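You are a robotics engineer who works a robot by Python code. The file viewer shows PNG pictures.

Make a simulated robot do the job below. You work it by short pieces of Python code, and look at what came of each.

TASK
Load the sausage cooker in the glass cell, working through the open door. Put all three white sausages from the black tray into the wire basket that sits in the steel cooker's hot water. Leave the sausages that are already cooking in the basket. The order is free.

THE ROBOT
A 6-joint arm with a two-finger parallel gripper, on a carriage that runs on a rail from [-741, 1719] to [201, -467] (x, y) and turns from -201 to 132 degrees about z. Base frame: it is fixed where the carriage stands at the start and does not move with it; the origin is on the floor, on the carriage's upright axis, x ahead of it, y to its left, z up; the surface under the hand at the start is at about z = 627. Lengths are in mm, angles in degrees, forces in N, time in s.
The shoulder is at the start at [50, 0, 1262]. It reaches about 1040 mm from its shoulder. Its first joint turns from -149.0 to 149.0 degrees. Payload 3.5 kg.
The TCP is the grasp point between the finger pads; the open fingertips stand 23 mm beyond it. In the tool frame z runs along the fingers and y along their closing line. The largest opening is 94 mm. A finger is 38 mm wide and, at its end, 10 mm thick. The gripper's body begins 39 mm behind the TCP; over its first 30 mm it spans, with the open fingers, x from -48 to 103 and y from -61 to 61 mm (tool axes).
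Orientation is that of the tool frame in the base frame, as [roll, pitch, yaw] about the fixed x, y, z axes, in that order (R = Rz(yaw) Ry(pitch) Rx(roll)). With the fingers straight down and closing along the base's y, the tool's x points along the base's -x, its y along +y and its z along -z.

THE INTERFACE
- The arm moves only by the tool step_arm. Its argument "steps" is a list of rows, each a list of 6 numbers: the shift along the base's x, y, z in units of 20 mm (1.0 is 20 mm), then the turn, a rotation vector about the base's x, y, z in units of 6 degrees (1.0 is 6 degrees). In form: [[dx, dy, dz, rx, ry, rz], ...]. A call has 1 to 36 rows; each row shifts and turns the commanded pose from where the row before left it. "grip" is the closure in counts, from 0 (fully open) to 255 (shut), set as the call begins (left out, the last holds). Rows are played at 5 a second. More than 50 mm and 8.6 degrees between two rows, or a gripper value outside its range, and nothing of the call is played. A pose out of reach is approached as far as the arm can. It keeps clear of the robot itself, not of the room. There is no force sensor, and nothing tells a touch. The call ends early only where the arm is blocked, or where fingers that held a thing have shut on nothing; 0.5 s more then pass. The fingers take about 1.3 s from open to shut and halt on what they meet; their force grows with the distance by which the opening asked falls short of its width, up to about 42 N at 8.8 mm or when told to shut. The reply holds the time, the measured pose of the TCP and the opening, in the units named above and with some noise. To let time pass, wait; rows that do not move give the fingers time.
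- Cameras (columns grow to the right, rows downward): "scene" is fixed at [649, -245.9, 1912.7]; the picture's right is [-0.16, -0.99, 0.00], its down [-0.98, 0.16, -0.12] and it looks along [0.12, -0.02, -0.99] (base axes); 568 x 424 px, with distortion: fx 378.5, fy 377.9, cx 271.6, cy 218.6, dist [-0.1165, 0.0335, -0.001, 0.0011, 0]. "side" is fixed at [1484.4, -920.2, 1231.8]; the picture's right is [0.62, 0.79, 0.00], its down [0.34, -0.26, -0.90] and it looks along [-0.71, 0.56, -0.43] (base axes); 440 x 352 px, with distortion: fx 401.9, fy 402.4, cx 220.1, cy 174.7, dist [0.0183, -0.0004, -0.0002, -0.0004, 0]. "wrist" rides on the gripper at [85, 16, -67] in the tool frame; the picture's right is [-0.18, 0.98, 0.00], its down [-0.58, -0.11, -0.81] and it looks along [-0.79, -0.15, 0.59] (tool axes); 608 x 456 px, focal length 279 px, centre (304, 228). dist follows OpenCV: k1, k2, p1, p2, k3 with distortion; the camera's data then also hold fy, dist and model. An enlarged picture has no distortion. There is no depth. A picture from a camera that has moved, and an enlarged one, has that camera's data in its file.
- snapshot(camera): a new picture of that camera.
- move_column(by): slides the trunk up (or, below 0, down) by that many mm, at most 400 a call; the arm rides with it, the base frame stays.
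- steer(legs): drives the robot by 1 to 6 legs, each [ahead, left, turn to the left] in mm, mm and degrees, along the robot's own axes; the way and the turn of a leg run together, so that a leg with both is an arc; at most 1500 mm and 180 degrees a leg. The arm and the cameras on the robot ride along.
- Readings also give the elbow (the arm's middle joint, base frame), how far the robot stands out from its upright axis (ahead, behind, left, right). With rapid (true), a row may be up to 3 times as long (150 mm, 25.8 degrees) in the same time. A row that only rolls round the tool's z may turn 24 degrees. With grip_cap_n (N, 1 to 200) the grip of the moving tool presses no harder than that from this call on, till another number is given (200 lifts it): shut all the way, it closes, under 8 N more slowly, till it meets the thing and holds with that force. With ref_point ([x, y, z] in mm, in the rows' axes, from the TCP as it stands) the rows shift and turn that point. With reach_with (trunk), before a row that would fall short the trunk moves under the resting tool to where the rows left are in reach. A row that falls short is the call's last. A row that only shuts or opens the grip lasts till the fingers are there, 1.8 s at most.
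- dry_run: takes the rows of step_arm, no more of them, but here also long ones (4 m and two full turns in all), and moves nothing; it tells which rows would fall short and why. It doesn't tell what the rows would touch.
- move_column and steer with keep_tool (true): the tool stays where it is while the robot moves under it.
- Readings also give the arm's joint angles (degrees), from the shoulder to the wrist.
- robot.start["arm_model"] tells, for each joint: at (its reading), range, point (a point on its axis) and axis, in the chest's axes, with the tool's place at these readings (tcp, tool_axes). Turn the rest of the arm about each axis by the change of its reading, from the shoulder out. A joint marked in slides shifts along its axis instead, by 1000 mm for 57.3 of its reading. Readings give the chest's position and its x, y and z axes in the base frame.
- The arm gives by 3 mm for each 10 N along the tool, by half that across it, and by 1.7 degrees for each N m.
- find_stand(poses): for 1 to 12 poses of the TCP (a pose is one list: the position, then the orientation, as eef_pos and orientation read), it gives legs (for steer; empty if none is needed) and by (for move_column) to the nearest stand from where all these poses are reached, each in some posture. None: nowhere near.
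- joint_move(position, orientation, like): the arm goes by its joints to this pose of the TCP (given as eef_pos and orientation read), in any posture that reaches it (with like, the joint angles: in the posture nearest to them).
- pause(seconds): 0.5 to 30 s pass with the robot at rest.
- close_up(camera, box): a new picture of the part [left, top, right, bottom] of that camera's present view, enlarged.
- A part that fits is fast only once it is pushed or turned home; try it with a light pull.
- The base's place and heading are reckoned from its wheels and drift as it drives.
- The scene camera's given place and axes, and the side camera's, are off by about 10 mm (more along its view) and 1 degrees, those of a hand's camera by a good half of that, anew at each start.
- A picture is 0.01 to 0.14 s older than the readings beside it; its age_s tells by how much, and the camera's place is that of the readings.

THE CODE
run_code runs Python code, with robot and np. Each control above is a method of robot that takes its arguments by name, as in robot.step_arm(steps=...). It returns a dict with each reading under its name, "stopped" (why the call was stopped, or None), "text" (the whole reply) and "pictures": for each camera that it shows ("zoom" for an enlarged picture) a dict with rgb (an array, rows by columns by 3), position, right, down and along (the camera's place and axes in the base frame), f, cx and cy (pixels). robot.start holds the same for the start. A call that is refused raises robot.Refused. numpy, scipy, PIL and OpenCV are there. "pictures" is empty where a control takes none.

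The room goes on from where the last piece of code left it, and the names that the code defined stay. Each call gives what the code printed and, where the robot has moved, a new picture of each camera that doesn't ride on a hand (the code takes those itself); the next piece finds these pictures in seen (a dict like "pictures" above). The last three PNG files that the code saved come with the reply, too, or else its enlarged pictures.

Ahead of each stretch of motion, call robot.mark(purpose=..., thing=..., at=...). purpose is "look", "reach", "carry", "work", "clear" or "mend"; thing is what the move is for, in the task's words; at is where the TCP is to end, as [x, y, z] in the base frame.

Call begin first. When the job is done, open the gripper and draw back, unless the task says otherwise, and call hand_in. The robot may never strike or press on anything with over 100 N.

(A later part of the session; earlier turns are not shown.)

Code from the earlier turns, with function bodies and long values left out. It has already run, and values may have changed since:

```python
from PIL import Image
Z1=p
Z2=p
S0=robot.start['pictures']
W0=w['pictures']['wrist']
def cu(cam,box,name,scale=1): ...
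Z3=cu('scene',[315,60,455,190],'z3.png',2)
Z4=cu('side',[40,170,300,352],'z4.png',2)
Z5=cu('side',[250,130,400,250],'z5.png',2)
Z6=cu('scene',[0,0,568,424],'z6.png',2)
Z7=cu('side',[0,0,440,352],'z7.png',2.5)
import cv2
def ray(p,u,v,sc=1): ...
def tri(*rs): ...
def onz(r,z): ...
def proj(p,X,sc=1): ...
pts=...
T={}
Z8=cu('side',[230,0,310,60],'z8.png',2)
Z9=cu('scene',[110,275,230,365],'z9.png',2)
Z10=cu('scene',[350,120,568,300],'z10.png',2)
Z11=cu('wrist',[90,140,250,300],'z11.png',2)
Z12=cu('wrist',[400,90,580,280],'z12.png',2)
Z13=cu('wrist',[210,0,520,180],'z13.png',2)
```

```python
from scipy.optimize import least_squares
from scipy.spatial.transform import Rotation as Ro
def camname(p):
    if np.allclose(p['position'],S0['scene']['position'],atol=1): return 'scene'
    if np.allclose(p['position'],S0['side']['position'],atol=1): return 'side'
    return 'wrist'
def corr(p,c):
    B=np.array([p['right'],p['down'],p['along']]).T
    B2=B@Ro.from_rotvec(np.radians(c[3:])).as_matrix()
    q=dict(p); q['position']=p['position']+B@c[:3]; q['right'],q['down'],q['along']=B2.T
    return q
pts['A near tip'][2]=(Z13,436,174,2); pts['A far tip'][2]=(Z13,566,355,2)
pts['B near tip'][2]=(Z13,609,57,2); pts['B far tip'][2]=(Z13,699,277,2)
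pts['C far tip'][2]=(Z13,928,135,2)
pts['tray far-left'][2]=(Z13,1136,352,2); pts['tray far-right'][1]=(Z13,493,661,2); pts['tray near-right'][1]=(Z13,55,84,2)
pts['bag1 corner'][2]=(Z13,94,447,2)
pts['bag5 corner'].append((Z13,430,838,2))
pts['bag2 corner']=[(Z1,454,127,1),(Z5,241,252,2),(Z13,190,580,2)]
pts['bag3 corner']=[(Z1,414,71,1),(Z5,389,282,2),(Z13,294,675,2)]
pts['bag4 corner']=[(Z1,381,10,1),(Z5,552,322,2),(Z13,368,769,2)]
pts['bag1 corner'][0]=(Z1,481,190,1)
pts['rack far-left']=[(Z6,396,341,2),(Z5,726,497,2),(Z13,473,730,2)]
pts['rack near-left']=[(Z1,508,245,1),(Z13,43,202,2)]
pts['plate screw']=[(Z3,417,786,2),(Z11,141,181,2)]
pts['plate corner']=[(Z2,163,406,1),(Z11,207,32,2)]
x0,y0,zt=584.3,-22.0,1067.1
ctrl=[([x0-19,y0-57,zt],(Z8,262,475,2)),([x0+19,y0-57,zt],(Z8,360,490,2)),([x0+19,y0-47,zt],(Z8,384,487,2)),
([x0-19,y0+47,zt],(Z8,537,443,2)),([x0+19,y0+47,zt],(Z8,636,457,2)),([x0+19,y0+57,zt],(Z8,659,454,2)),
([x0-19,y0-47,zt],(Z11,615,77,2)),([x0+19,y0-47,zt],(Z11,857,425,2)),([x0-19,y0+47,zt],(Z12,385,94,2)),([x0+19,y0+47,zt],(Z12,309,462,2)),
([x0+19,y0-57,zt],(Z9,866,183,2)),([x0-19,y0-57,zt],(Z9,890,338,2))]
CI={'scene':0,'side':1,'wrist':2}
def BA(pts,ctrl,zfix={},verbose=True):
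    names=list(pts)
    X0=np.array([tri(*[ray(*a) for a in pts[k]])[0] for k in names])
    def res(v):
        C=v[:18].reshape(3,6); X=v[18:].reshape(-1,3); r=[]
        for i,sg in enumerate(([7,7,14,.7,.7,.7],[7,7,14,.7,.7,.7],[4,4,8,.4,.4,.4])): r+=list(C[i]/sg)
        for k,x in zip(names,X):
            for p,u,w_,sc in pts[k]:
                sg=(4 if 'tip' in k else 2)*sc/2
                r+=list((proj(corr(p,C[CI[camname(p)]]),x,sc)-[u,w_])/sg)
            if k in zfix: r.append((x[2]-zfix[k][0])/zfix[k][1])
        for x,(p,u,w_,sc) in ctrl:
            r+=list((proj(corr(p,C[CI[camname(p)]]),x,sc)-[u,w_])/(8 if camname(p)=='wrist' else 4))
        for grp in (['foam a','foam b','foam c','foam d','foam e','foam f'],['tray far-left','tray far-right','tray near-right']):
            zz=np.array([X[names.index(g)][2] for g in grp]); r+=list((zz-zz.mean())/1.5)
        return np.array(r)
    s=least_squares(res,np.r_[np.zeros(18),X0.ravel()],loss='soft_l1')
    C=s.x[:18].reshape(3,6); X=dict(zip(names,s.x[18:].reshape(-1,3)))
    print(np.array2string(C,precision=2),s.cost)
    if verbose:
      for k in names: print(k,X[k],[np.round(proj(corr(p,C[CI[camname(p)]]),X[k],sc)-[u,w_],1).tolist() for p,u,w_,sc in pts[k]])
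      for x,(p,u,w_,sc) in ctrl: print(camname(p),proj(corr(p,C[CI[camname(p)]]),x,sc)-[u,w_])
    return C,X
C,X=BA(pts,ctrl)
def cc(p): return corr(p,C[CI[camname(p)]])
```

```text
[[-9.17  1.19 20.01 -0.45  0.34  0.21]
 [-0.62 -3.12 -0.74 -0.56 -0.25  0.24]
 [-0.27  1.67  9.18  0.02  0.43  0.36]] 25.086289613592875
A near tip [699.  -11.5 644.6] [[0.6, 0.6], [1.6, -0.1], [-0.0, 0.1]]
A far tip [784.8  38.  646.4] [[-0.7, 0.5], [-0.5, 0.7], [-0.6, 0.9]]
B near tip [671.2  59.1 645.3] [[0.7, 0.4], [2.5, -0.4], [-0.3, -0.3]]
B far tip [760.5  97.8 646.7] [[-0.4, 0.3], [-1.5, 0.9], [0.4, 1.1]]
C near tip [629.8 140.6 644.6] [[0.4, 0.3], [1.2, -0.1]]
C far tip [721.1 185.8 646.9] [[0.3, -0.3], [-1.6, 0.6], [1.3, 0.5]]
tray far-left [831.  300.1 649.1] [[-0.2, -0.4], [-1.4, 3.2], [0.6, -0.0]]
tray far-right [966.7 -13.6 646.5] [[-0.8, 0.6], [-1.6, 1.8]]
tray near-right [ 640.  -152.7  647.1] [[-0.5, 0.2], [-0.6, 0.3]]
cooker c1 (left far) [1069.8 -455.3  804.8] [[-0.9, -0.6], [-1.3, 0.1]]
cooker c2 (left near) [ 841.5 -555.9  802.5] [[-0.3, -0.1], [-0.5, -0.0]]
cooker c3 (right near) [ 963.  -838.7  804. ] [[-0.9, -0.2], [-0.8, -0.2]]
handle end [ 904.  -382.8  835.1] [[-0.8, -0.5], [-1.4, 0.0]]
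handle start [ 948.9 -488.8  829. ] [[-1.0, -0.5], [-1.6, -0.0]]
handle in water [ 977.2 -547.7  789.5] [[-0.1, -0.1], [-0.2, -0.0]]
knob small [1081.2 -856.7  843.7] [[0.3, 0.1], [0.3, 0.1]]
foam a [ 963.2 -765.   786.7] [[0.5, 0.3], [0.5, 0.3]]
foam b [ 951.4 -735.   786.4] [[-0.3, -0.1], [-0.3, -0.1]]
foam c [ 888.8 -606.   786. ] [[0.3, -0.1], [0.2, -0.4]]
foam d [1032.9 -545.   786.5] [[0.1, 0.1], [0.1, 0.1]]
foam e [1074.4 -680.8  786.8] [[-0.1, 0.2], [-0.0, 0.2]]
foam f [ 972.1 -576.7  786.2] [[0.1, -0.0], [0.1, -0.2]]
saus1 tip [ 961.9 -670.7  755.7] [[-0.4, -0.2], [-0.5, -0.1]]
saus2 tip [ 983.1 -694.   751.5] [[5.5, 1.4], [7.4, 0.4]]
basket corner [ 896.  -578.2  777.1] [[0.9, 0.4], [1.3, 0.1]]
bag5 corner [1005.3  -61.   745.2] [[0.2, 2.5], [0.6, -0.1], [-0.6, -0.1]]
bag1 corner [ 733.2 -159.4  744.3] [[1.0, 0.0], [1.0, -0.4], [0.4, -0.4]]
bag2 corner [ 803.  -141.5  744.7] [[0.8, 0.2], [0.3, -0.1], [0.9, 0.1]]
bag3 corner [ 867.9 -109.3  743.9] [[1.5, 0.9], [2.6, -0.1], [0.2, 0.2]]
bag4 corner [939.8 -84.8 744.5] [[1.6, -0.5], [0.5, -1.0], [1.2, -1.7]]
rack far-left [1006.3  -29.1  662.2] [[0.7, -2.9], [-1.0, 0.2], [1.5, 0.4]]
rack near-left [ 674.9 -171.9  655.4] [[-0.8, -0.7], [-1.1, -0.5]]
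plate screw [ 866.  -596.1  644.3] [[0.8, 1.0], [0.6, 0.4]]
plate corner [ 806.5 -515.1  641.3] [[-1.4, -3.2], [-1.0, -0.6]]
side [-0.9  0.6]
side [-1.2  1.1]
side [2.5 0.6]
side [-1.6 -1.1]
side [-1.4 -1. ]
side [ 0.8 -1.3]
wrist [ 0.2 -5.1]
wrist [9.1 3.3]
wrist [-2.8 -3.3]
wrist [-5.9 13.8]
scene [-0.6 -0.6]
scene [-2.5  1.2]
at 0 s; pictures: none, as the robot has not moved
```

```python
def azim(p,u,v,sc):
    o,d=ray(cc(p),u,v,sc); return o[:2],d[:2]/np.linalg.norm(d[:2])
def isect(a,b):
    t=np.linalg.solve(np.c_[a[1],-b[1]],b[0]-a[0]); return a[0]+t[0]*a[1]
def ang(a): return np.degrees(np.arctan2(a[1][1],a[1][0]))
print('scene right post edges',[ang(azim(Z10,*q,2)) for q in((1130,285),(700,388),(1130,428),(700,492))])
print('scene door edges',[ang(azim(Z10,*q,2)) for q in((1130,532),(1130,696))])
print('side right post edges',[ang(azim(Z7,*q,2.5)) for q in((0,90),(145,715),(80,5),(203,670))])
for a in((1130,285),(1130,428)):
    for b in((145,715),(203,670)):
        print(isect(azim(Z10,*a,2),azim(Z7,*b,2.5)))
for z in(0,50,100,150): print(z,onz(ray(cc(Z10),200,540,2),z),onz(ray(cc(Z10),178,630,2),z),onz(ray(cc(Z6),372,712,2),z), onz(ray(cc(Z6),1062,748,2),z))
print('left post',[ang(azim(Z7,*q,2.5)) for q in((620,400),(645,400))])
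for b in((620,400),(645,400)): print(isect(azim(Z9,660,825,2),azim(Z7,*b,2.5)))
def ortho(p,z,x0,x1,y0,y1,res,grid=50):
    xs=np.arange(x1,x0,-res); ys=np.arange(y1,y0,-res)
    Yg,Xg=np.meshgrid(ys,xs); Q=np.stack([Xg,Yg,np.full_like(Xg,z)],-1)-p['position']
    dz=Q@p['along']; u=p['f']*(Q@p['right'])/dz+p['cx']; v=p['f']*(Q@p['down'])/dz+p['cy']
    im=cv2.remap(np.ascontiguousarray(p['rgb']),u.astype('f'),v.astype('f'),cv2.INTER_CUBIC); raw=im.copy()
    for x in range(int(np.ceil(x0/grid)*grid),int(x1),grid):
        r=int((x1-x)/res); cv2.line(im,(0,r),(im.shape[1],r),(255,255,0),1); cv2.putText(im,str(x),(2,r-2),0,0.45,(255,0,0),1)
    for y in range(int(np.ceil(y0/grid)*grid),int(y1),grid):
        c=int((y1-y)/res); cv2.line(im,(c,0),(c,im.shape[0]),(255,255,0),1); cv2.putText(im,str(y),(c+2,14),0,0.45,(255,0,0),1)
    return im,raw,Xg,Yg
im,raw,Xg,Yg=ortho(cc(Z1),645,560,860,-100,260,0.4); Image.fromarray(im).save('o1.png')
def saus(raw,Xg,Yg,res=0.4,th=130):
    m=(raw.min(-1)>th).astype('uint8'); n,L,st,_=cv2.connectedComponentsWithStats(m); out=[]
    for i in range(1,n):
        if 1500<st[i,4]*res*res<5000:
            P=np.c_[Xg[L==i],Yg[L==i]]; c=P.mean(0); U=np.linalg.svd(P-c,full_matrices=False)[2]; a=U[0]*np.sign(U[0,0]); b=np.array([-a[1],a[0]])
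            s=(P-c)@a; t=(P-c)@b; mid=abs(s)<2; pad=abs(s)<19
            print('c',c,'ang %.1f len %.1f'%(np.degrees(np.arctan2(a[1],a[0])),np.ptp(s)),'mid t',t[mid].min().round(1),t[mid].max().round(1),'pad t',t[pad].min().round(1),t[pad].max().round(1),'all',t.min().round(1),t.max().round(1))
            out.append((c,a,P))
    return out
SA=saus(raw,Xg,Yg)
im2,raw2,Xg2,Yg2=ortho(cc(Z13),645,560,860,-100,260,0.4); print('wrist'); _=saus(raw2,Xg2,Yg2,th=110)
im,raw,_,_=ortho(cc(Z3),777,800,1220,-880,-420,0.45); Image.fromarray(im).save('o2.png')
im,raw,_,_=ortho(cc(Z4),777,800,1220,-880,-420,0.45); Image.fromarray(im).save('o3.png')
```

```text
scene right post edges [np.float64(-85.17339084976621), np.float64(-84.82978909086545), np.float64(-90.65126488578953), np.float64(-90.52233000238648)]
scene door edges [np.float64(-94.74398418267805), np.float64(-101.27737693897038)]
side right post edges [np.float64(169.59659528068184), np.float64(169.64994863597445), np.float64(165.33089122880597), np.float64(165.67209500856296)]
[ 697.2 -776.7]
[ 692.3 -718.2]
[ 645.6 -767.3]
[ 646.3 -706.5]
0 [ 680.6 -821.3    0. ] [ 583.5 -776.3    0. ] [203.6 288.1   0. ] [ -187.1 -1500.3     0. ]
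50 [ 679.8 -805.9   50. ] [ 585.3 -762.    50. ] [215.5 274.2  50. ] [ -164.9 -1466.9    50. ]
100 [ 679.  -790.4  100. ] [ 587.1 -747.8  100. ] [227.3 260.3 100. ] [ -142.8 -1433.6   100. ]
150 [ 678.3 -775.   150. ] [ 588.9 -733.5  150. ] [239.1 246.4 150. ] [ -120.6 -1400.2   150. ]
left post [np.float64(137.84619806988616), np.float64(136.3011832351593)]
[413.9  48. ]
[192.6 313.3]
c [747.9   6. ] ang 29.9 len 100.2 mid t -19.1 13.5 pad t -19.1 15.4 all -19.1 16.5
c [720.4  71.8] ang 24.1 len 98.3 mid t -18.9 14.1 pad t -18.9 15.7 all -18.9 16.7
c [646.  234.1] ang 22.3 len 153.6 mid t -7.8 8.9 pad t -8.1 9.3 all -8.7 9.6
c [680.4 157.2] ang 27.0 len 102.5 mid t -19.0 14.1 pad t -19.0 15.9 all -19.0 16.8
wrist
c [748.8   3.1] ang 28.9 len 100.9 mid t -19.7 13.6 pad t -19.7 15.5 all -19.7 17.5
c [720.8  69.3] ang 23.5 len 99.0 mid t -19.0 13.6 pad t -19.0 15.8 all -19.0 16.7
c [695.2 160.7] ang 42.2 len 78.2 mid t -16.3 16.7 pad t -16.6 19.1 all -16.6 19.1
at 0 s; pictures: o1.png, o2.png, o3.png
```

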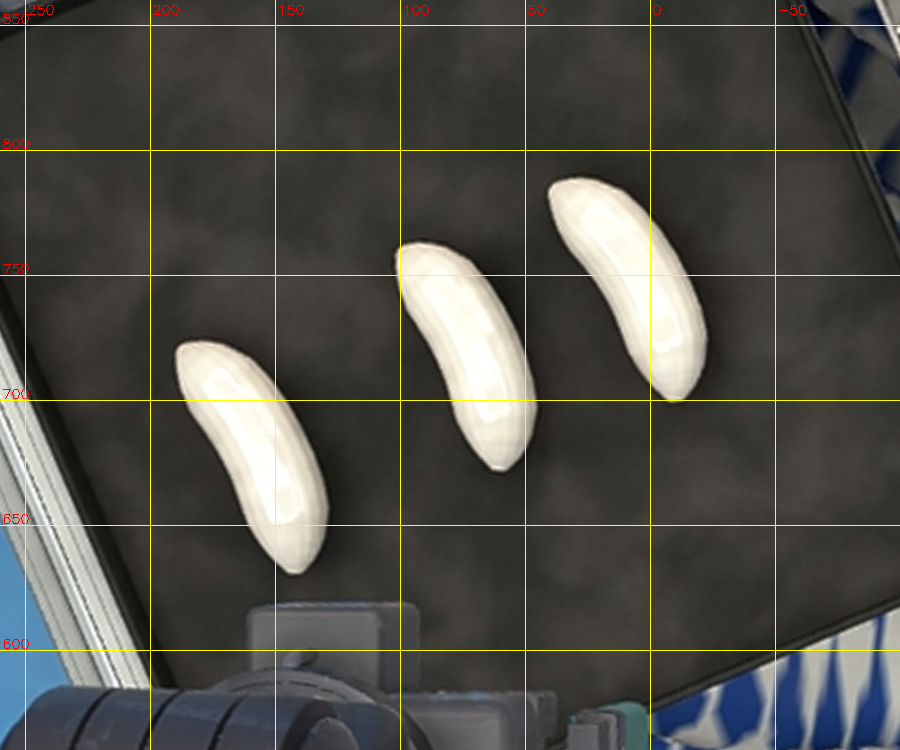

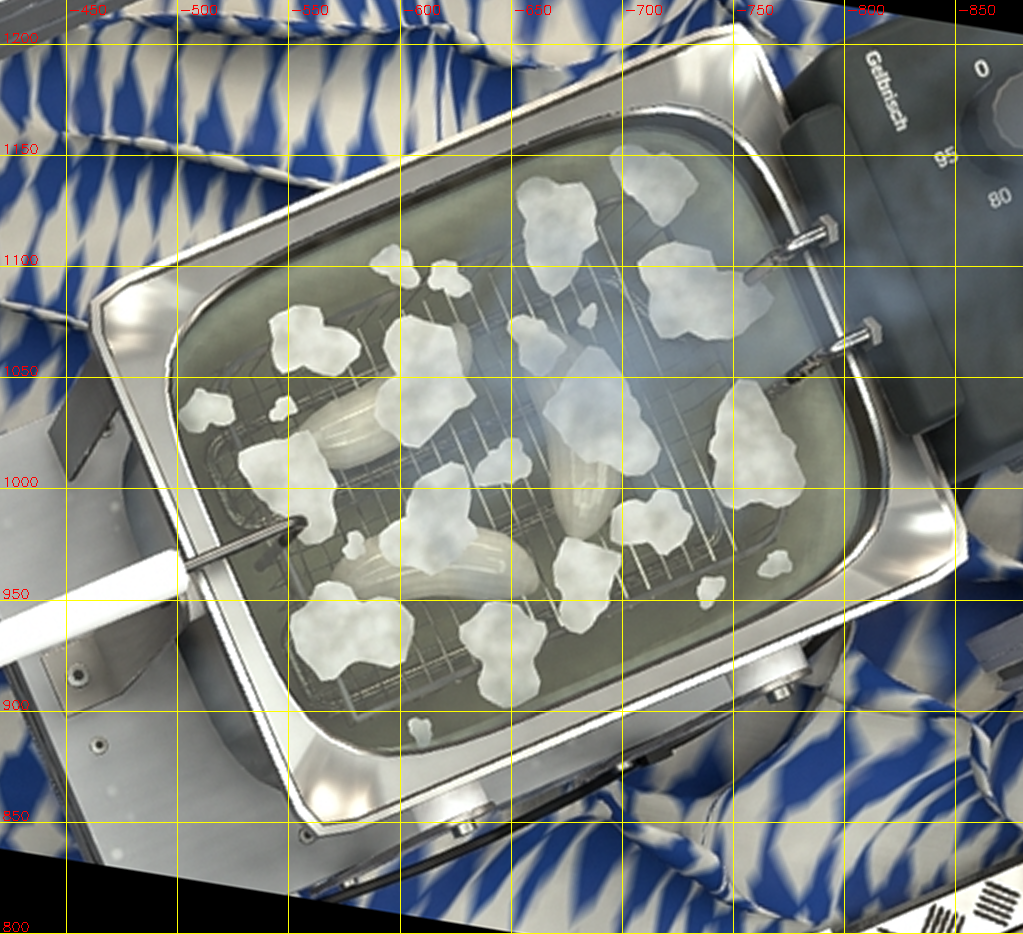

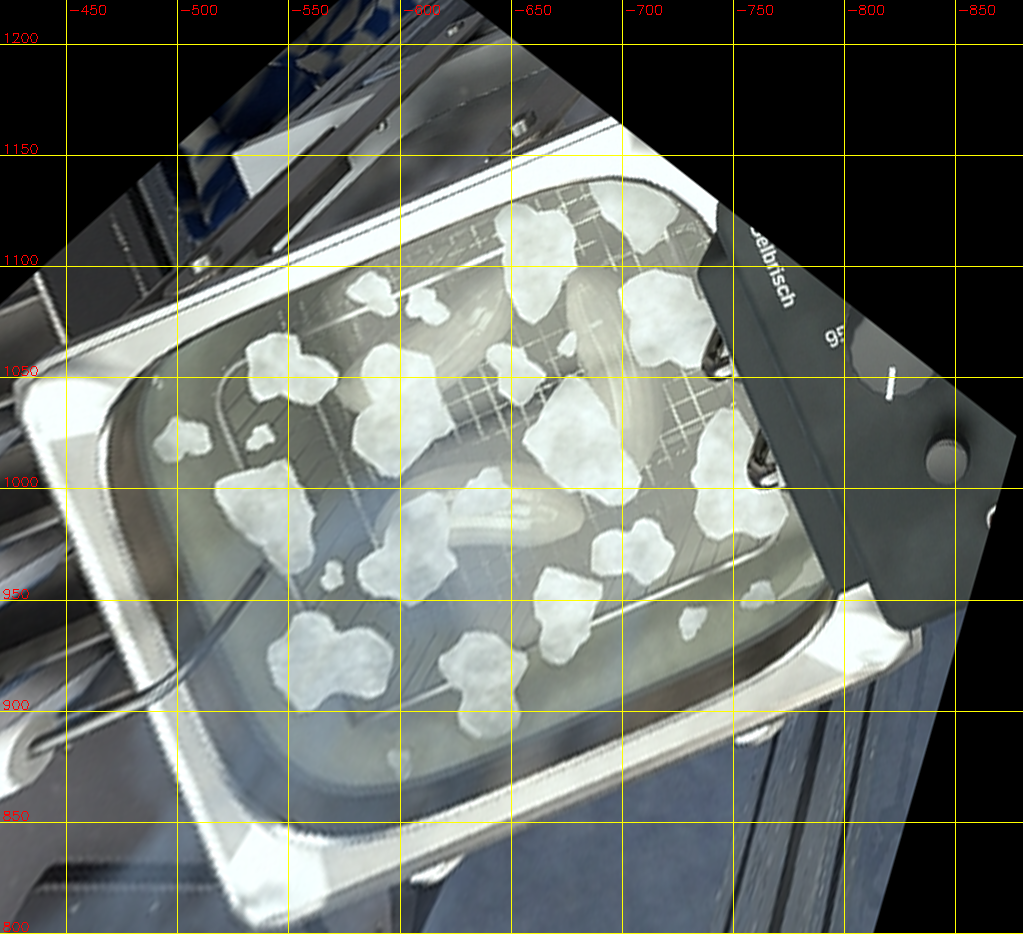

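```python
th=np.radians(23.3); U=np.array([np.cos(th),np.sin(th),0]); V=np.array([-np.sin(th),np.cos(th),0])
def uv(u,v,z=0): return u*U+v*V+[0,0,z]
def orthoc(p,z,u0,u1,v0,v1,res,grid=20,gain=None):
    us=np.arange(u1,u0,-res); vs=np.arange(v1,v0,-res); Vg,Ug=np.meshgrid(vs,us)
    Q=Ug[...,None]*U+Vg[...,None]*V+[0,0,z]-p['position']
    dz=Q@p['along']; a=p['f']*(Q@p['right'])/dz+p['cx']; b=p['f']*(Q@p['down'])/dz+p['cy']
    im=cv2.remap(np.ascontiguousarray(p['rgb']),a.astype('f'),b.astype('f'),cv2.INTER_CUBIC)
    if gain: im=np.clip((im.astype(float)-gain[0])*gain[1],0,255).astype('uint8')
    for x in range(int(np.ceil(u0/grid)*grid),int(u1),grid):
        r=int((u1-x)/res); cv2.putText(im,str(x),(2,r+4),0,0.45,(255,0,0),1)
        for y in range(int(np.ceil(v0/grid)*grid),int(v1),grid):
            c=int((v1-y)/res); cv2.drawMarker(im,(c,r),(255,255,0),0,6,1)
            cv2.putText(im,str(-y),(c-16,14),0,0.45,(255,0,0),1)
    return im
Z14=robot.close_up(camera='scene',box=[328,82,432,170])['pictures']['zoom']
Z15=robot.close_up(camera='side',box=[95,228,260,352])['pictures']['zoom']
Image.fromarray(orthoc(cc(Z14),755,560,800,-1140,-850,0.28,gain=(40,1.6))).save('o2.png')
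Image.fromarray(orthoc(cc(Z15),755,560,800,-1140,-850,0.28,gain=(80,1.8))).save('o3.png')
for st in ([[0,0,-22,0,0,0]],[[0,0,-2,0,0,0]]*11,[[8,1,-10,0,0,5]]):
    print(robot.dry_run(steps=st)['text'],'\n')
print(robot.find_stand(poses=[[748,5,658,180,0,-150],[680,156,658,180,0,-153],[1018,-639,820,180,0,-157],[1060,-700,820,180,0,-157]])['text'])
```

```text
would fall short: row 1 (row 1: the arm can't take that pose from this posture; short by 439.0 mm and 0.0 degrees; no clear posture reaches the last pose from here; with reach_with the robot looks for a place from which the rows are in reach) 

would fall short: row 1, 2, 3, 4, 5, 6, 7, 8, 9, 10, 11 (row 1: the arm can't take that pose from this posture; short by 39.0 mm and 0.0 degrees; no clear posture reaches the last pose from here; with reach_with the robot looks for a place from which the rows are in reach) 

would fall short: row 1 (row 1: the arm can't take that pose from this posture; short by 256.0 mm and 30.0 degrees; the last pose is in reach with the trunk moved by -200.0 mm; with reach_with the robot looks for a place from which the rows are in reach) 

legs: None
by: None
at 0 s; pictures: scene, side, o2.png, o3.png
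```

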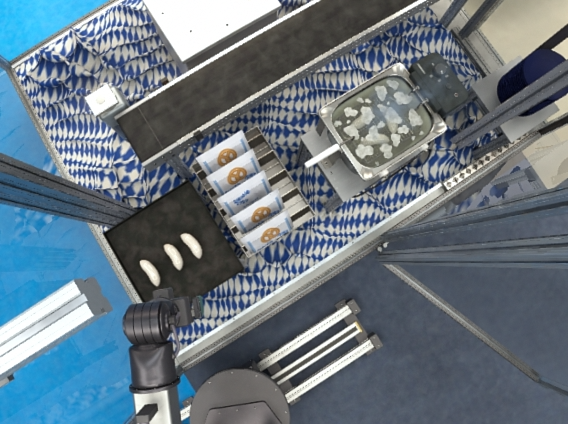

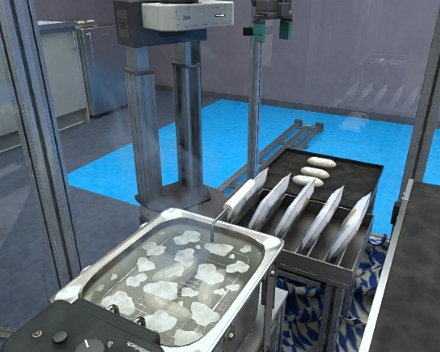

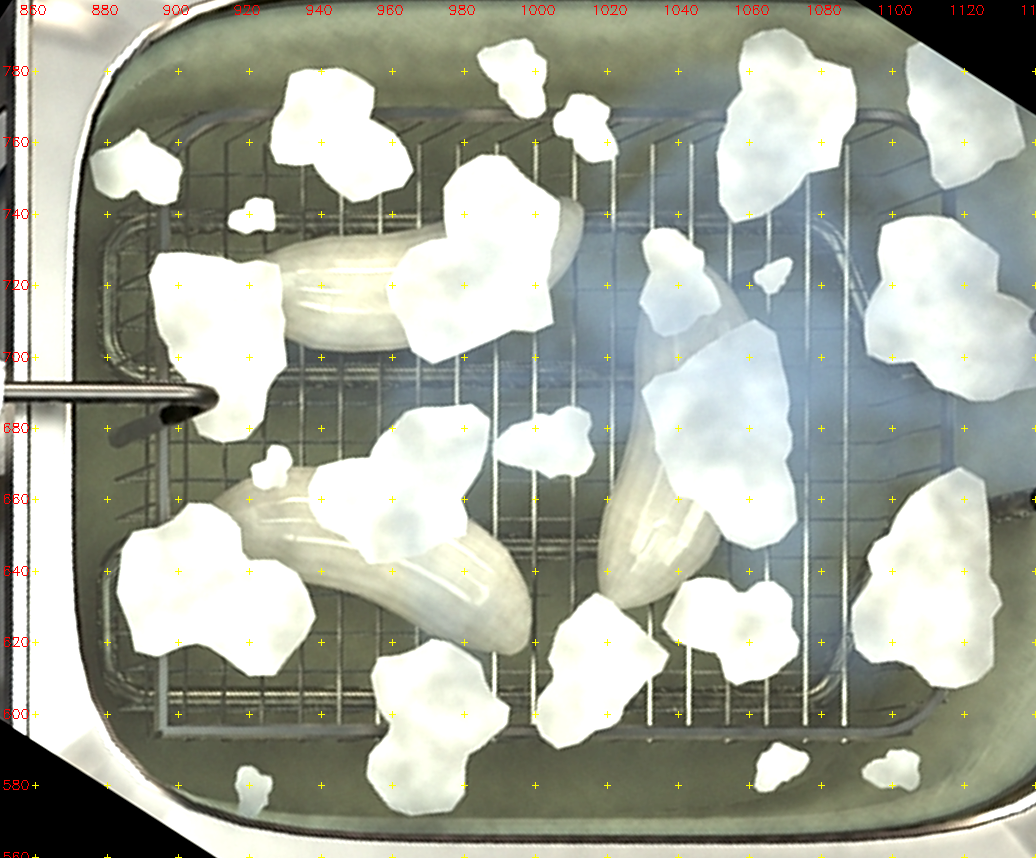

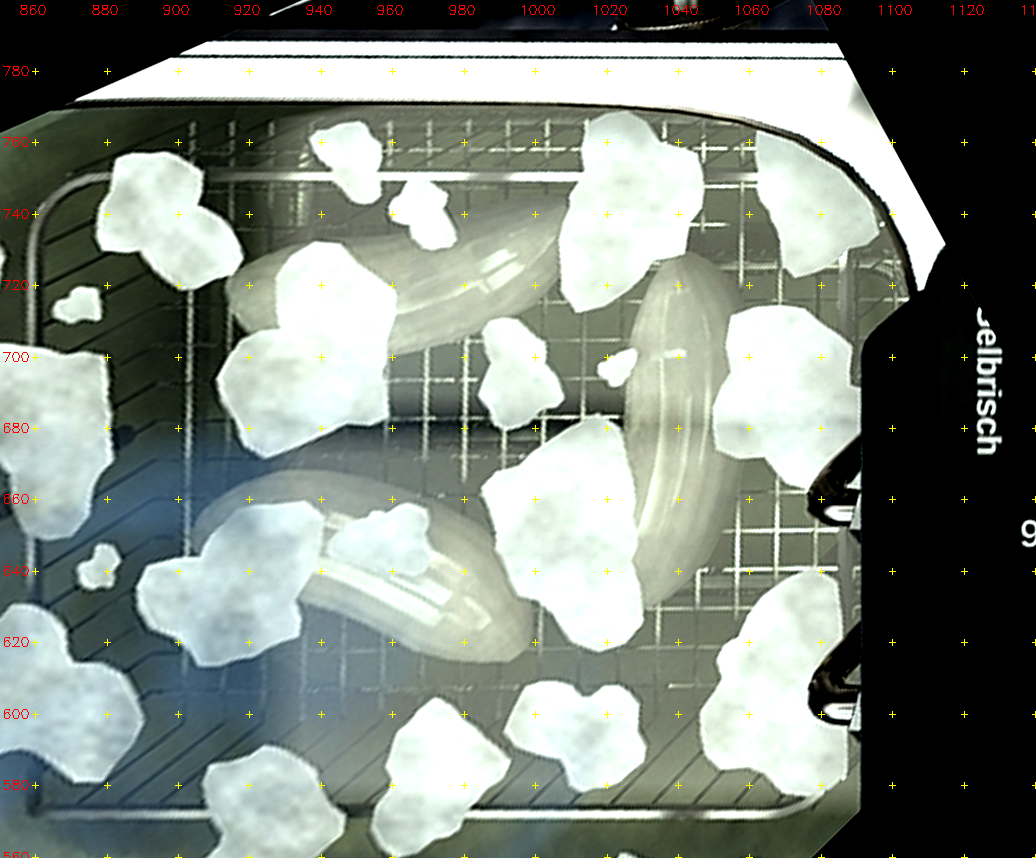

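```python
Z16=cu('side',[105,0,300,110],'z16.png',2.5)
Z17=cu('scene',[110,330,310,424],'z17.png',2)
a=robot.close_up(camera='scene',box=[385,65,455,125])['pictures']['zoom']; b=robot.close_up(camera='side',box=[85,285,165,350])['pictures']['zoom']
Z18,Z19=a,b
im=Image.new('RGB',(2016,842)); im.paste(Image.fromarray(a['rgb']).resize((1136,842),Image.LANCZOS),(0,0)); im.paste(Image.fromarray(b['rgb']).resize((880,702),Image.LANCZOS),(1136,0)); im.save('z18.png')
print(robot.dry_run(steps=[[0,0,-0.25,0,0,0]]*4)['text'])
print(robot.dry_run(steps=[[1,0.2,0,0,0,0.6]]*8)['text'])
```

```text
z16.png (351, 440, 3) 908.5 259.4 400.9
z17.png (421, 568, 3) 1019.5 461.0 -232.0
would fall short: row 1, 2, 3, 4 (row 1: the arm can't take that pose from this posture; short by 5.0 mm and 0.0 degrees; no clear posture reaches the last pose from here; with reach_with the robot looks for a place from which the rows are in reach)
every row is in reach
at 0 s; pictures: scene, side, z16.png, z17.png
```

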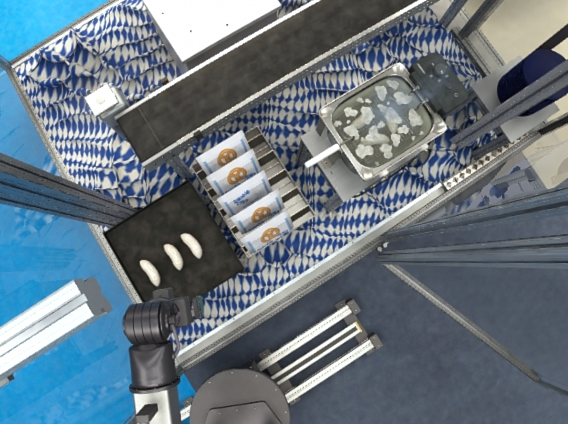

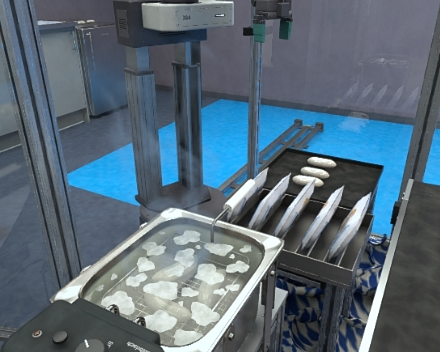

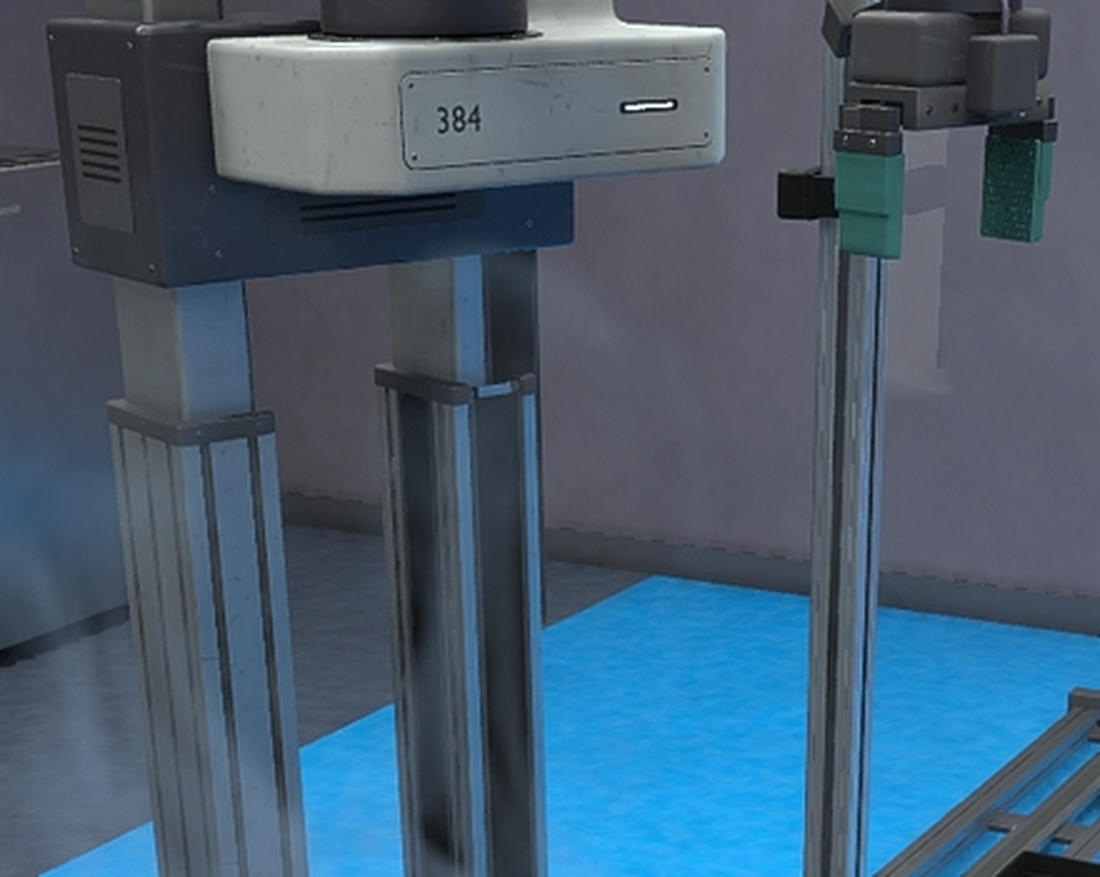

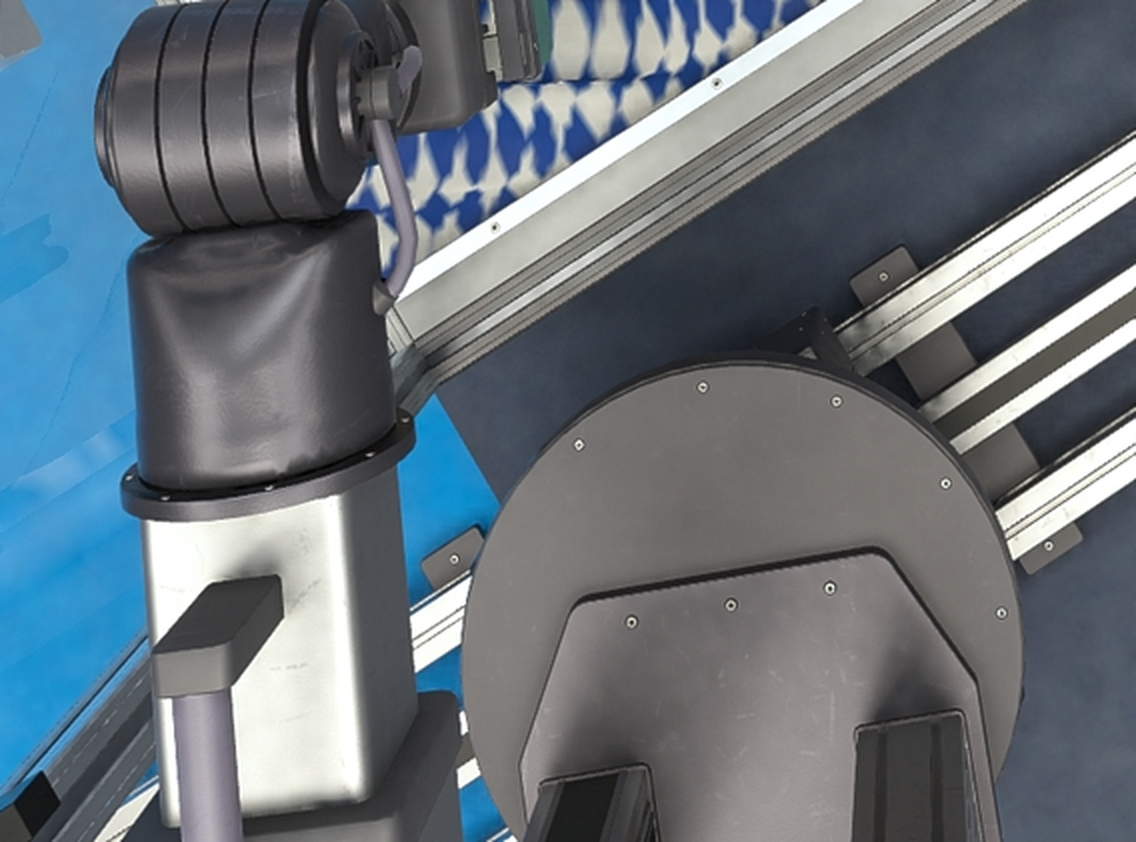

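View /workdir/runs/start0/z18.png

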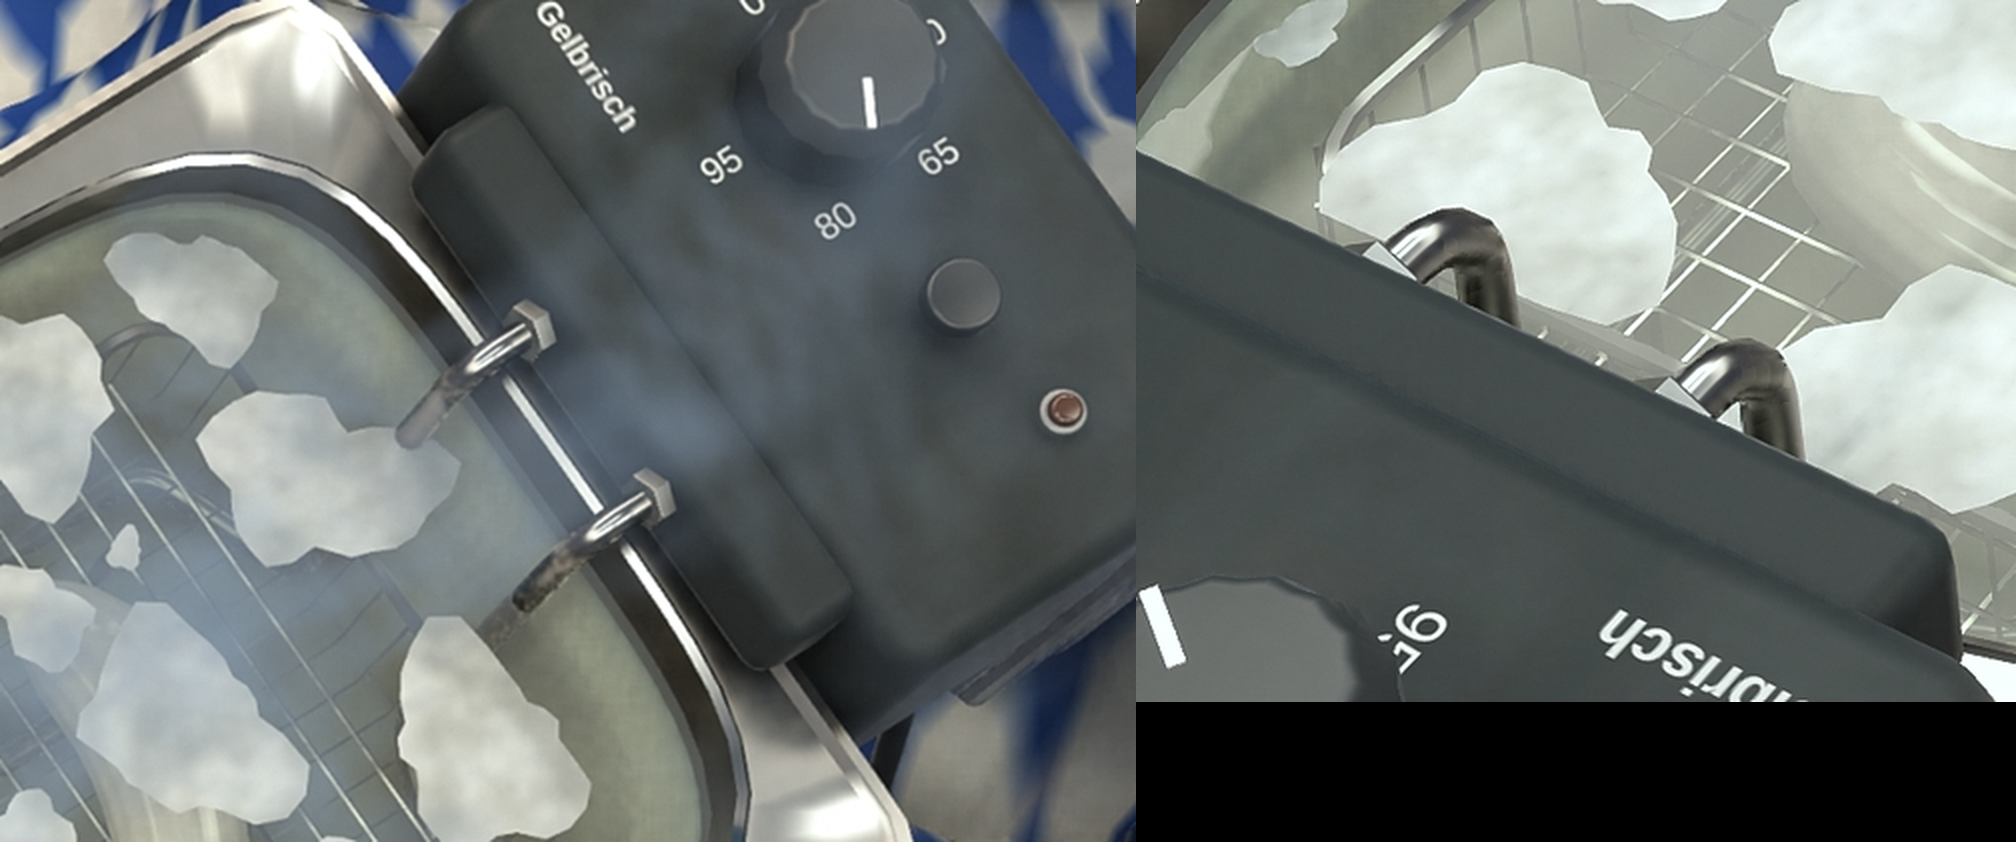

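```python
def cell(X): return np.array([X@U,X@V,X[2]])
def t2(*obs):
    X,e=tri(*[ray(cc(p),u,v,sc) for p,u,v,sc in obs]); return X,cell(X),e
print('tube far bend',t2((Z18,470,368,2),(Z19,1760-1136,368,2)))
print('tube near bend',t2((Z18,588,538,2),(Z19,1470-1136,236,2)))
print('tube near at water',cell(onz(ray(cc(Z18),526,597,2),786.5)))
print('box corner far',t2((Z18,447,143,2),(Z19,1930-1136,528,2)))
print('knob mark',t2((Z18,873,127,2),(Z19,1150-1136,590,2)))
print('latch',t2((Z17,30,805,2),(Z16,795,195,2.5)))
print('left post base',onz(ray(cc(Z17),412,370,2),150))
# white box front corner if on plane x=const
for xx in (130,150,170):
    for px in((722,100),(385,120)):
        o,d=ray(cc(Z16),*px,2.5); print(xx,o+d*(xx-o[0])/d[0])
# post beside the tray
print('mid post',[ (isect(azim(Z6,*a,2),azim(Z7,*b,2.5))) for a in((10,305),(10,388)) for b in((1020,400),(1060,420))])
print('tray rim',[cell(X[k]) for k in('tray far-left','tray far-right','tray near-right','bag1 corner','bag5 corner','handle end','handle start')])
```

```text
tube far bend (array([1092.7, -755.2,  816.9]), array([  704.9, -1125.9,   816.9]), array([1.1, 1.1]))
tube near bend (array([1048.2, -774. ,  816.4]), array([  656.6, -1125.5,   816.4]), array([1., 1.]))
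tube near at water [  656.  -1123.5   786.5]
box corner far (array([1140.5, -755.8,  830.2]), array([  748.6, -1145.3,   830.2]), array([0., 0.]))
knob mark (array([1117.2, -837.5,  856.3]), array([  694.8, -1211.1,   856.3]), array([0.7, 0.7]))
latch (array([ 305. ,  144.7, 1059.2]), array([ 337.4,   12.3, 1059.2]), array([19.5, 19.5]))
left post base [234.  246.9 150. ]
130 [ 130.   201.3 1103.2]
130 [ 130.   -83.5 1105.5]
150 [ 150.   184.7 1105.2]
150 [ 150.   -95.9 1107.4]
170 [ 170.   168.1 1107.1]
170 [ 170.  -108.2 1109.3]
mid post [array([936.8, 246.4]), array([967.7, 298.7]), array([891.2, 343.7]), array([919.6, 412.5])]
tray rim [array([881.9, -53.1, 649.1]), array([ 882.5, -394.9,  646.5]), array([ 527.4, -393.4,  647.1]), array([ 610.3, -436.4,  744.3]), array([ 899.2, -453.6,  745.2]), array([ 678.9, -709.1,  835.1]), array([ 678.2, -824.3,  829. ])]
at 0 s; pictures: none, as the robot has not moved
```

```python
last=robot.start
def show(r):
    global last
    last=r
    print({k:r[k] for k in('time_s','eef_pos','orientation','width','joint angles','robot x, y, heading','stopped') if k in r})
def heading(r): return (r['orientation'][2]+360)%360-180
def rows_to(xy,hd,vmax=42,wmax=7.8,start=None):
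    r=start or last
    d=np.array(xy[:2],float)-r['eef_pos'][:2]; a=hd-heading(r)
    for n in range(2,37):
        t=(np.arange(n)+0.5); k=min(2.5,n/2); wgt=np.sin(np.pi/2*np.clip(np.minimum(t,n-t)/k,0,1)); wgt/=wgt.sum()
        if wgt.max()*np.linalg.norm(d)<=vmax and wgt.max()*abs(a)<=wmax: break
    return [[d[0]*q/20,d[1]*q/20,0,0,0,a*q/6] for q in wgt]
def col_to(z):
    r=robot.move_column(by=float(z-last['eef_pos'][2])); show(r); return r
def wrist(name=None,sc=2):
    p=robot.snapshot(camera='wrist')['pictures']['wrist']
    if name: Image.fromarray(p['rgb']).resize((608*sc,456*sc),Image.LANCZOS).save(name)
    return p
GA=[749.3,2.8,658]
st=rows_to(GA,29.4); print(len(st),robot.dry_run(steps=st)['text'])
robot.mark(purpose='reach',thing='first white sausage on the black tray',at=GA)
show(robot.step_arm(steps=st,grip=92))
col_to(730)
W1=wrist('w.png')
im,raw,Xg,Yg=ortho(cc(W1),645,640,860,-80,200,0.4); _=saus(raw,Xg,Yg,th=100); Image.fromarray(im).save('o1.png')
Z20=cu('side',[255,100,375,200],'z20.png',2)
```

```text
6 every row is in reach
{'time_s': 1.1, 'eef_pos': [647.2, -12.4, 1091.3], 'orientation': [180.0, -0.2, -168.8], 'width': 59.9, 'joint angles': [1.2, 0.0, 5.7, 5.7, -0.1, -90.2, -12.4], 'robot x, y, heading': [0.3, -0.6, 0.0], 'stopped': None}
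{'time_s': 5.7, 'eef_pos': [647.4, -13.4, 728.6], 'orientation': [180.0, -0.1, -168.9], 'width': 59.9, 'joint angles': [1.2, 0.0, 5.7, 5.7, -0.1, -90.1, -12.3], 'robot x, y, heading': [0.3, -0.6, 0.0], 'stopped': None}
c [756.1   4.9] ang 26.1 len 111.7 mid t -21.3 15.9 pad t -21.3 20.2 all -21.3 21.3
c [687.6 163.4] ang 33.7 len 107.9 mid t -21.4 19.3 pad t -21.4 19.3 all -21.4 19.3
z20.png (351, 440, 3) 1412.1 -113.0 262.0
at 6 s; pictures: scene, side, w.png, o1.png, z20.png
```

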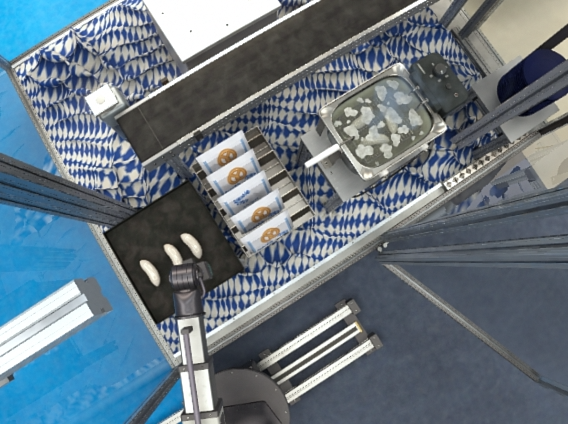

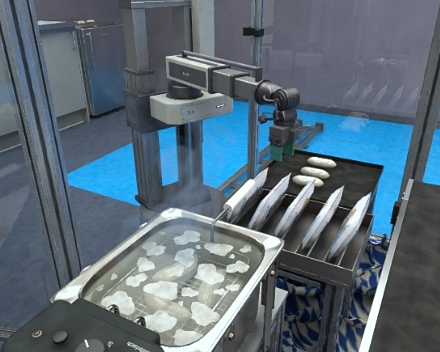

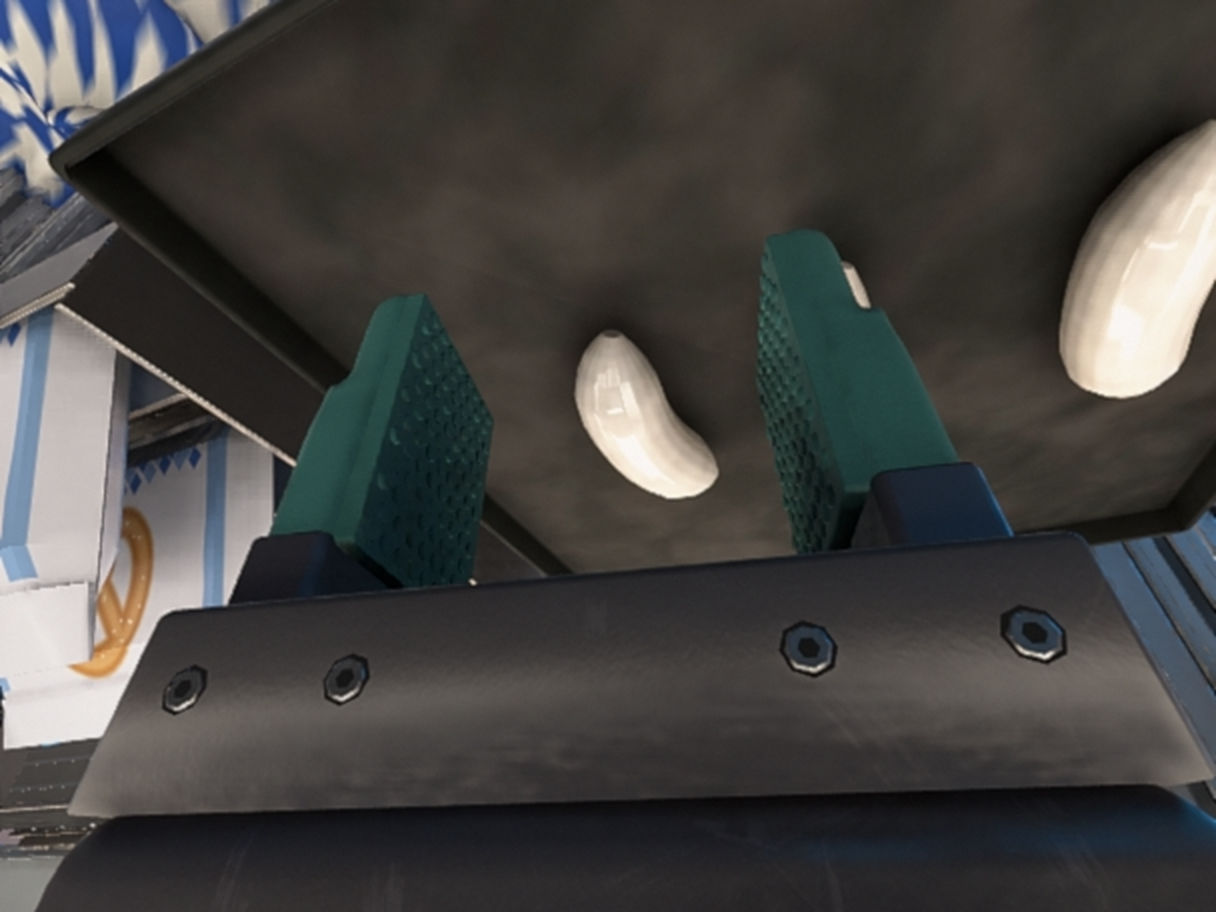

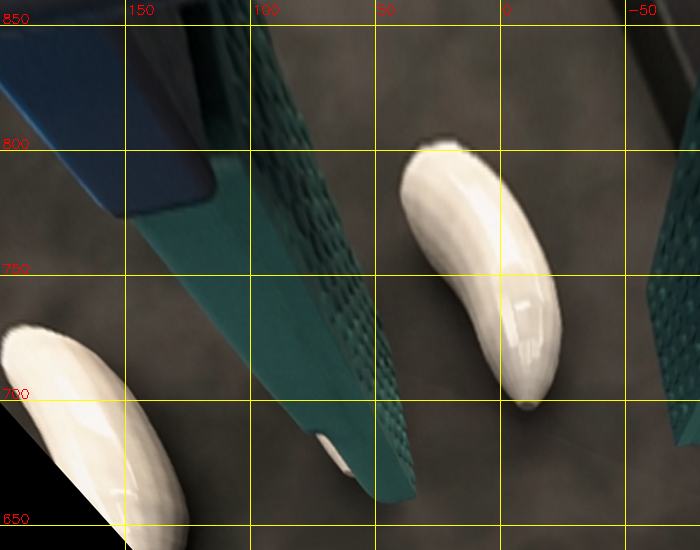

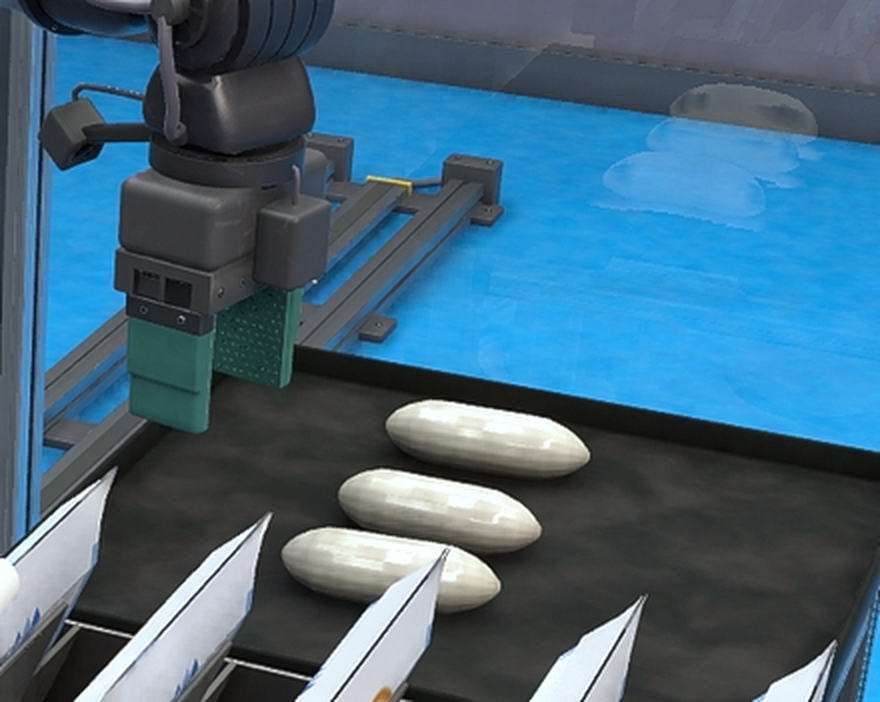

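```python
print(last['text'])
st=rows_to(GA,29.4); print(np.array2string(np.array(st),precision=2),robot.dry_run(steps=st)['text'])
r=robot.step_arm(steps=st); show(r); print(r['text'])
```

```text
time_s: 5.7
eef_pos: [647.4, -13.4, 728.6]
orientation: [180.0, -0.1, -168.9]
width: 59.9
joint angles: [1.2, 0.0, 5.7, 5.7, -0.1, -90.1, -12.3]
elbow: [547.0, -7.9, 901.4]
trunk travel left (down, up): [-425.0, 545.0]
robot x, y, heading: [0.3, -0.6, 0.0]
stands out: [697.0, 936.0, 1960.0, 708.0]
chest position: [-0.1, 0.4, 900.8]
chest axes: [[1.0, 0.0, 0.0], [0.0, 1.0, 0.0], [0.0, 0.0, 1.0]]
[[0.75 0.12 0.   0.   0.   0.45]
 [1.8  0.29 0.   0.   0.   1.08]
 [1.8  0.29 0.   0.   0.   1.08]
 [0.75 0.12 0.   0.   0.   0.45]] every row is in reach
{'time_s': 7.0, 'eef_pos': [748.0, 4.2, 727.7], 'orientation': [179.9, -0.4, -150.2], 'width': 59.9, 'joint angles': [-0.3, 0.0, 8.6, 8.6, -0.2, -90.3, -29.5], 'robot x, y, heading': [0.3, -0.6, 0.0], 'stopped': None}
time_s: 7.0
eef_pos: [748.0, 4.2, 727.7]
orientation: [179.9, -0.4, -150.2]
width: 59.9
joint angles: [-0.3, 0.0, 8.6, 8.6, -0.2, -90.3, -29.5]
elbow: [647.6, 5.5, 897.7]
joints allow a turn about the tool's z of: [200.0, -140.0]
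trunk travel left (down, up): [-425.0, 545.0]
robot x, y, heading: [0.3, -0.6, 0.0]
stands out: [799.0, 936.0, 1960.0, 708.0]
chest position: [-0.1, 0.4, 900.8]
chest axes: [[1.0, 0.0, 0.0], [0.0, 1.0, 0.0], [0.0, 0.0, 1.0]]
at 7 s; pictures: scene, side
```

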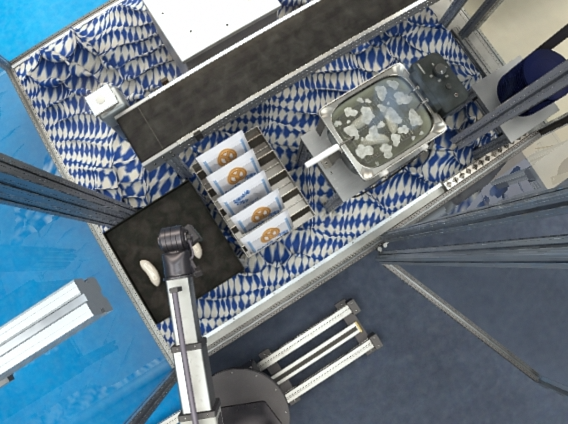

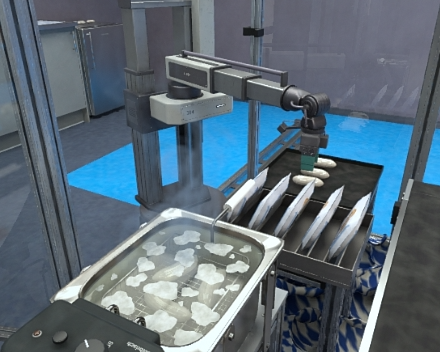

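```python
def Rtool(r): return Ro.from_euler('xyz',r['orientation'],degrees=True).as_matrix()
def overlay(p,r,z,name,sc=2):
    im=np.array(Image.fromarray(p['rgb']).resize((608*sc,456*sc),Image.LANCZOS)); R=Rtool(r); c=np.array(r['eef_pos']); c[2]=z; h=r['width']/2; q=cc(p)
    for sg in(-1,1):
        P=[proj(q,c+R@[a,sg*b,0],sc) for a,b in((-19,h),(19,h),(19,h+10),(-19,h+10))]
        cv2.polylines(im,[np.int32(P)],True,(255,0,0),1)
    cv2.polylines(im,[np.int32([proj(q,c+R@[a,0,0],sc) for a in(-50,50)])],False,(0,0,255),1)
    cv2.drawMarker(im,tuple(np.int32(proj(q,c,sc)).tolist()),(255,0,0),0,14,1)
    Image.fromarray(im).save(name)
W2=wrist(); overlay(W2,last,645,'w.png')
Z21=cu('side',[270,125,350,200],'z21.png',2)
print(t2((W1,611,335,2),(Z13,436,174,2),(Z5,250,287,2),(Z1,363,246,1)))
print('tray floor corner',t2((W1,106,148,2),(Z13,77,84,2)))
```

```text
z21.png (351, 440, 3) 1883.9 -201.1 232.3
(array([698.9, -11.3, 644.6]), array([ 637.5, -286.8,  644.6]), array([0.5, 0.2, 1.1, 0.8]))
tray floor corner (array([ 643.8, -147.8,  634.4]), array([ 532.8, -390.4,  634.4]), array([1.1, 1.1]))
at 7 s; pictures: w.png, z21.png
```

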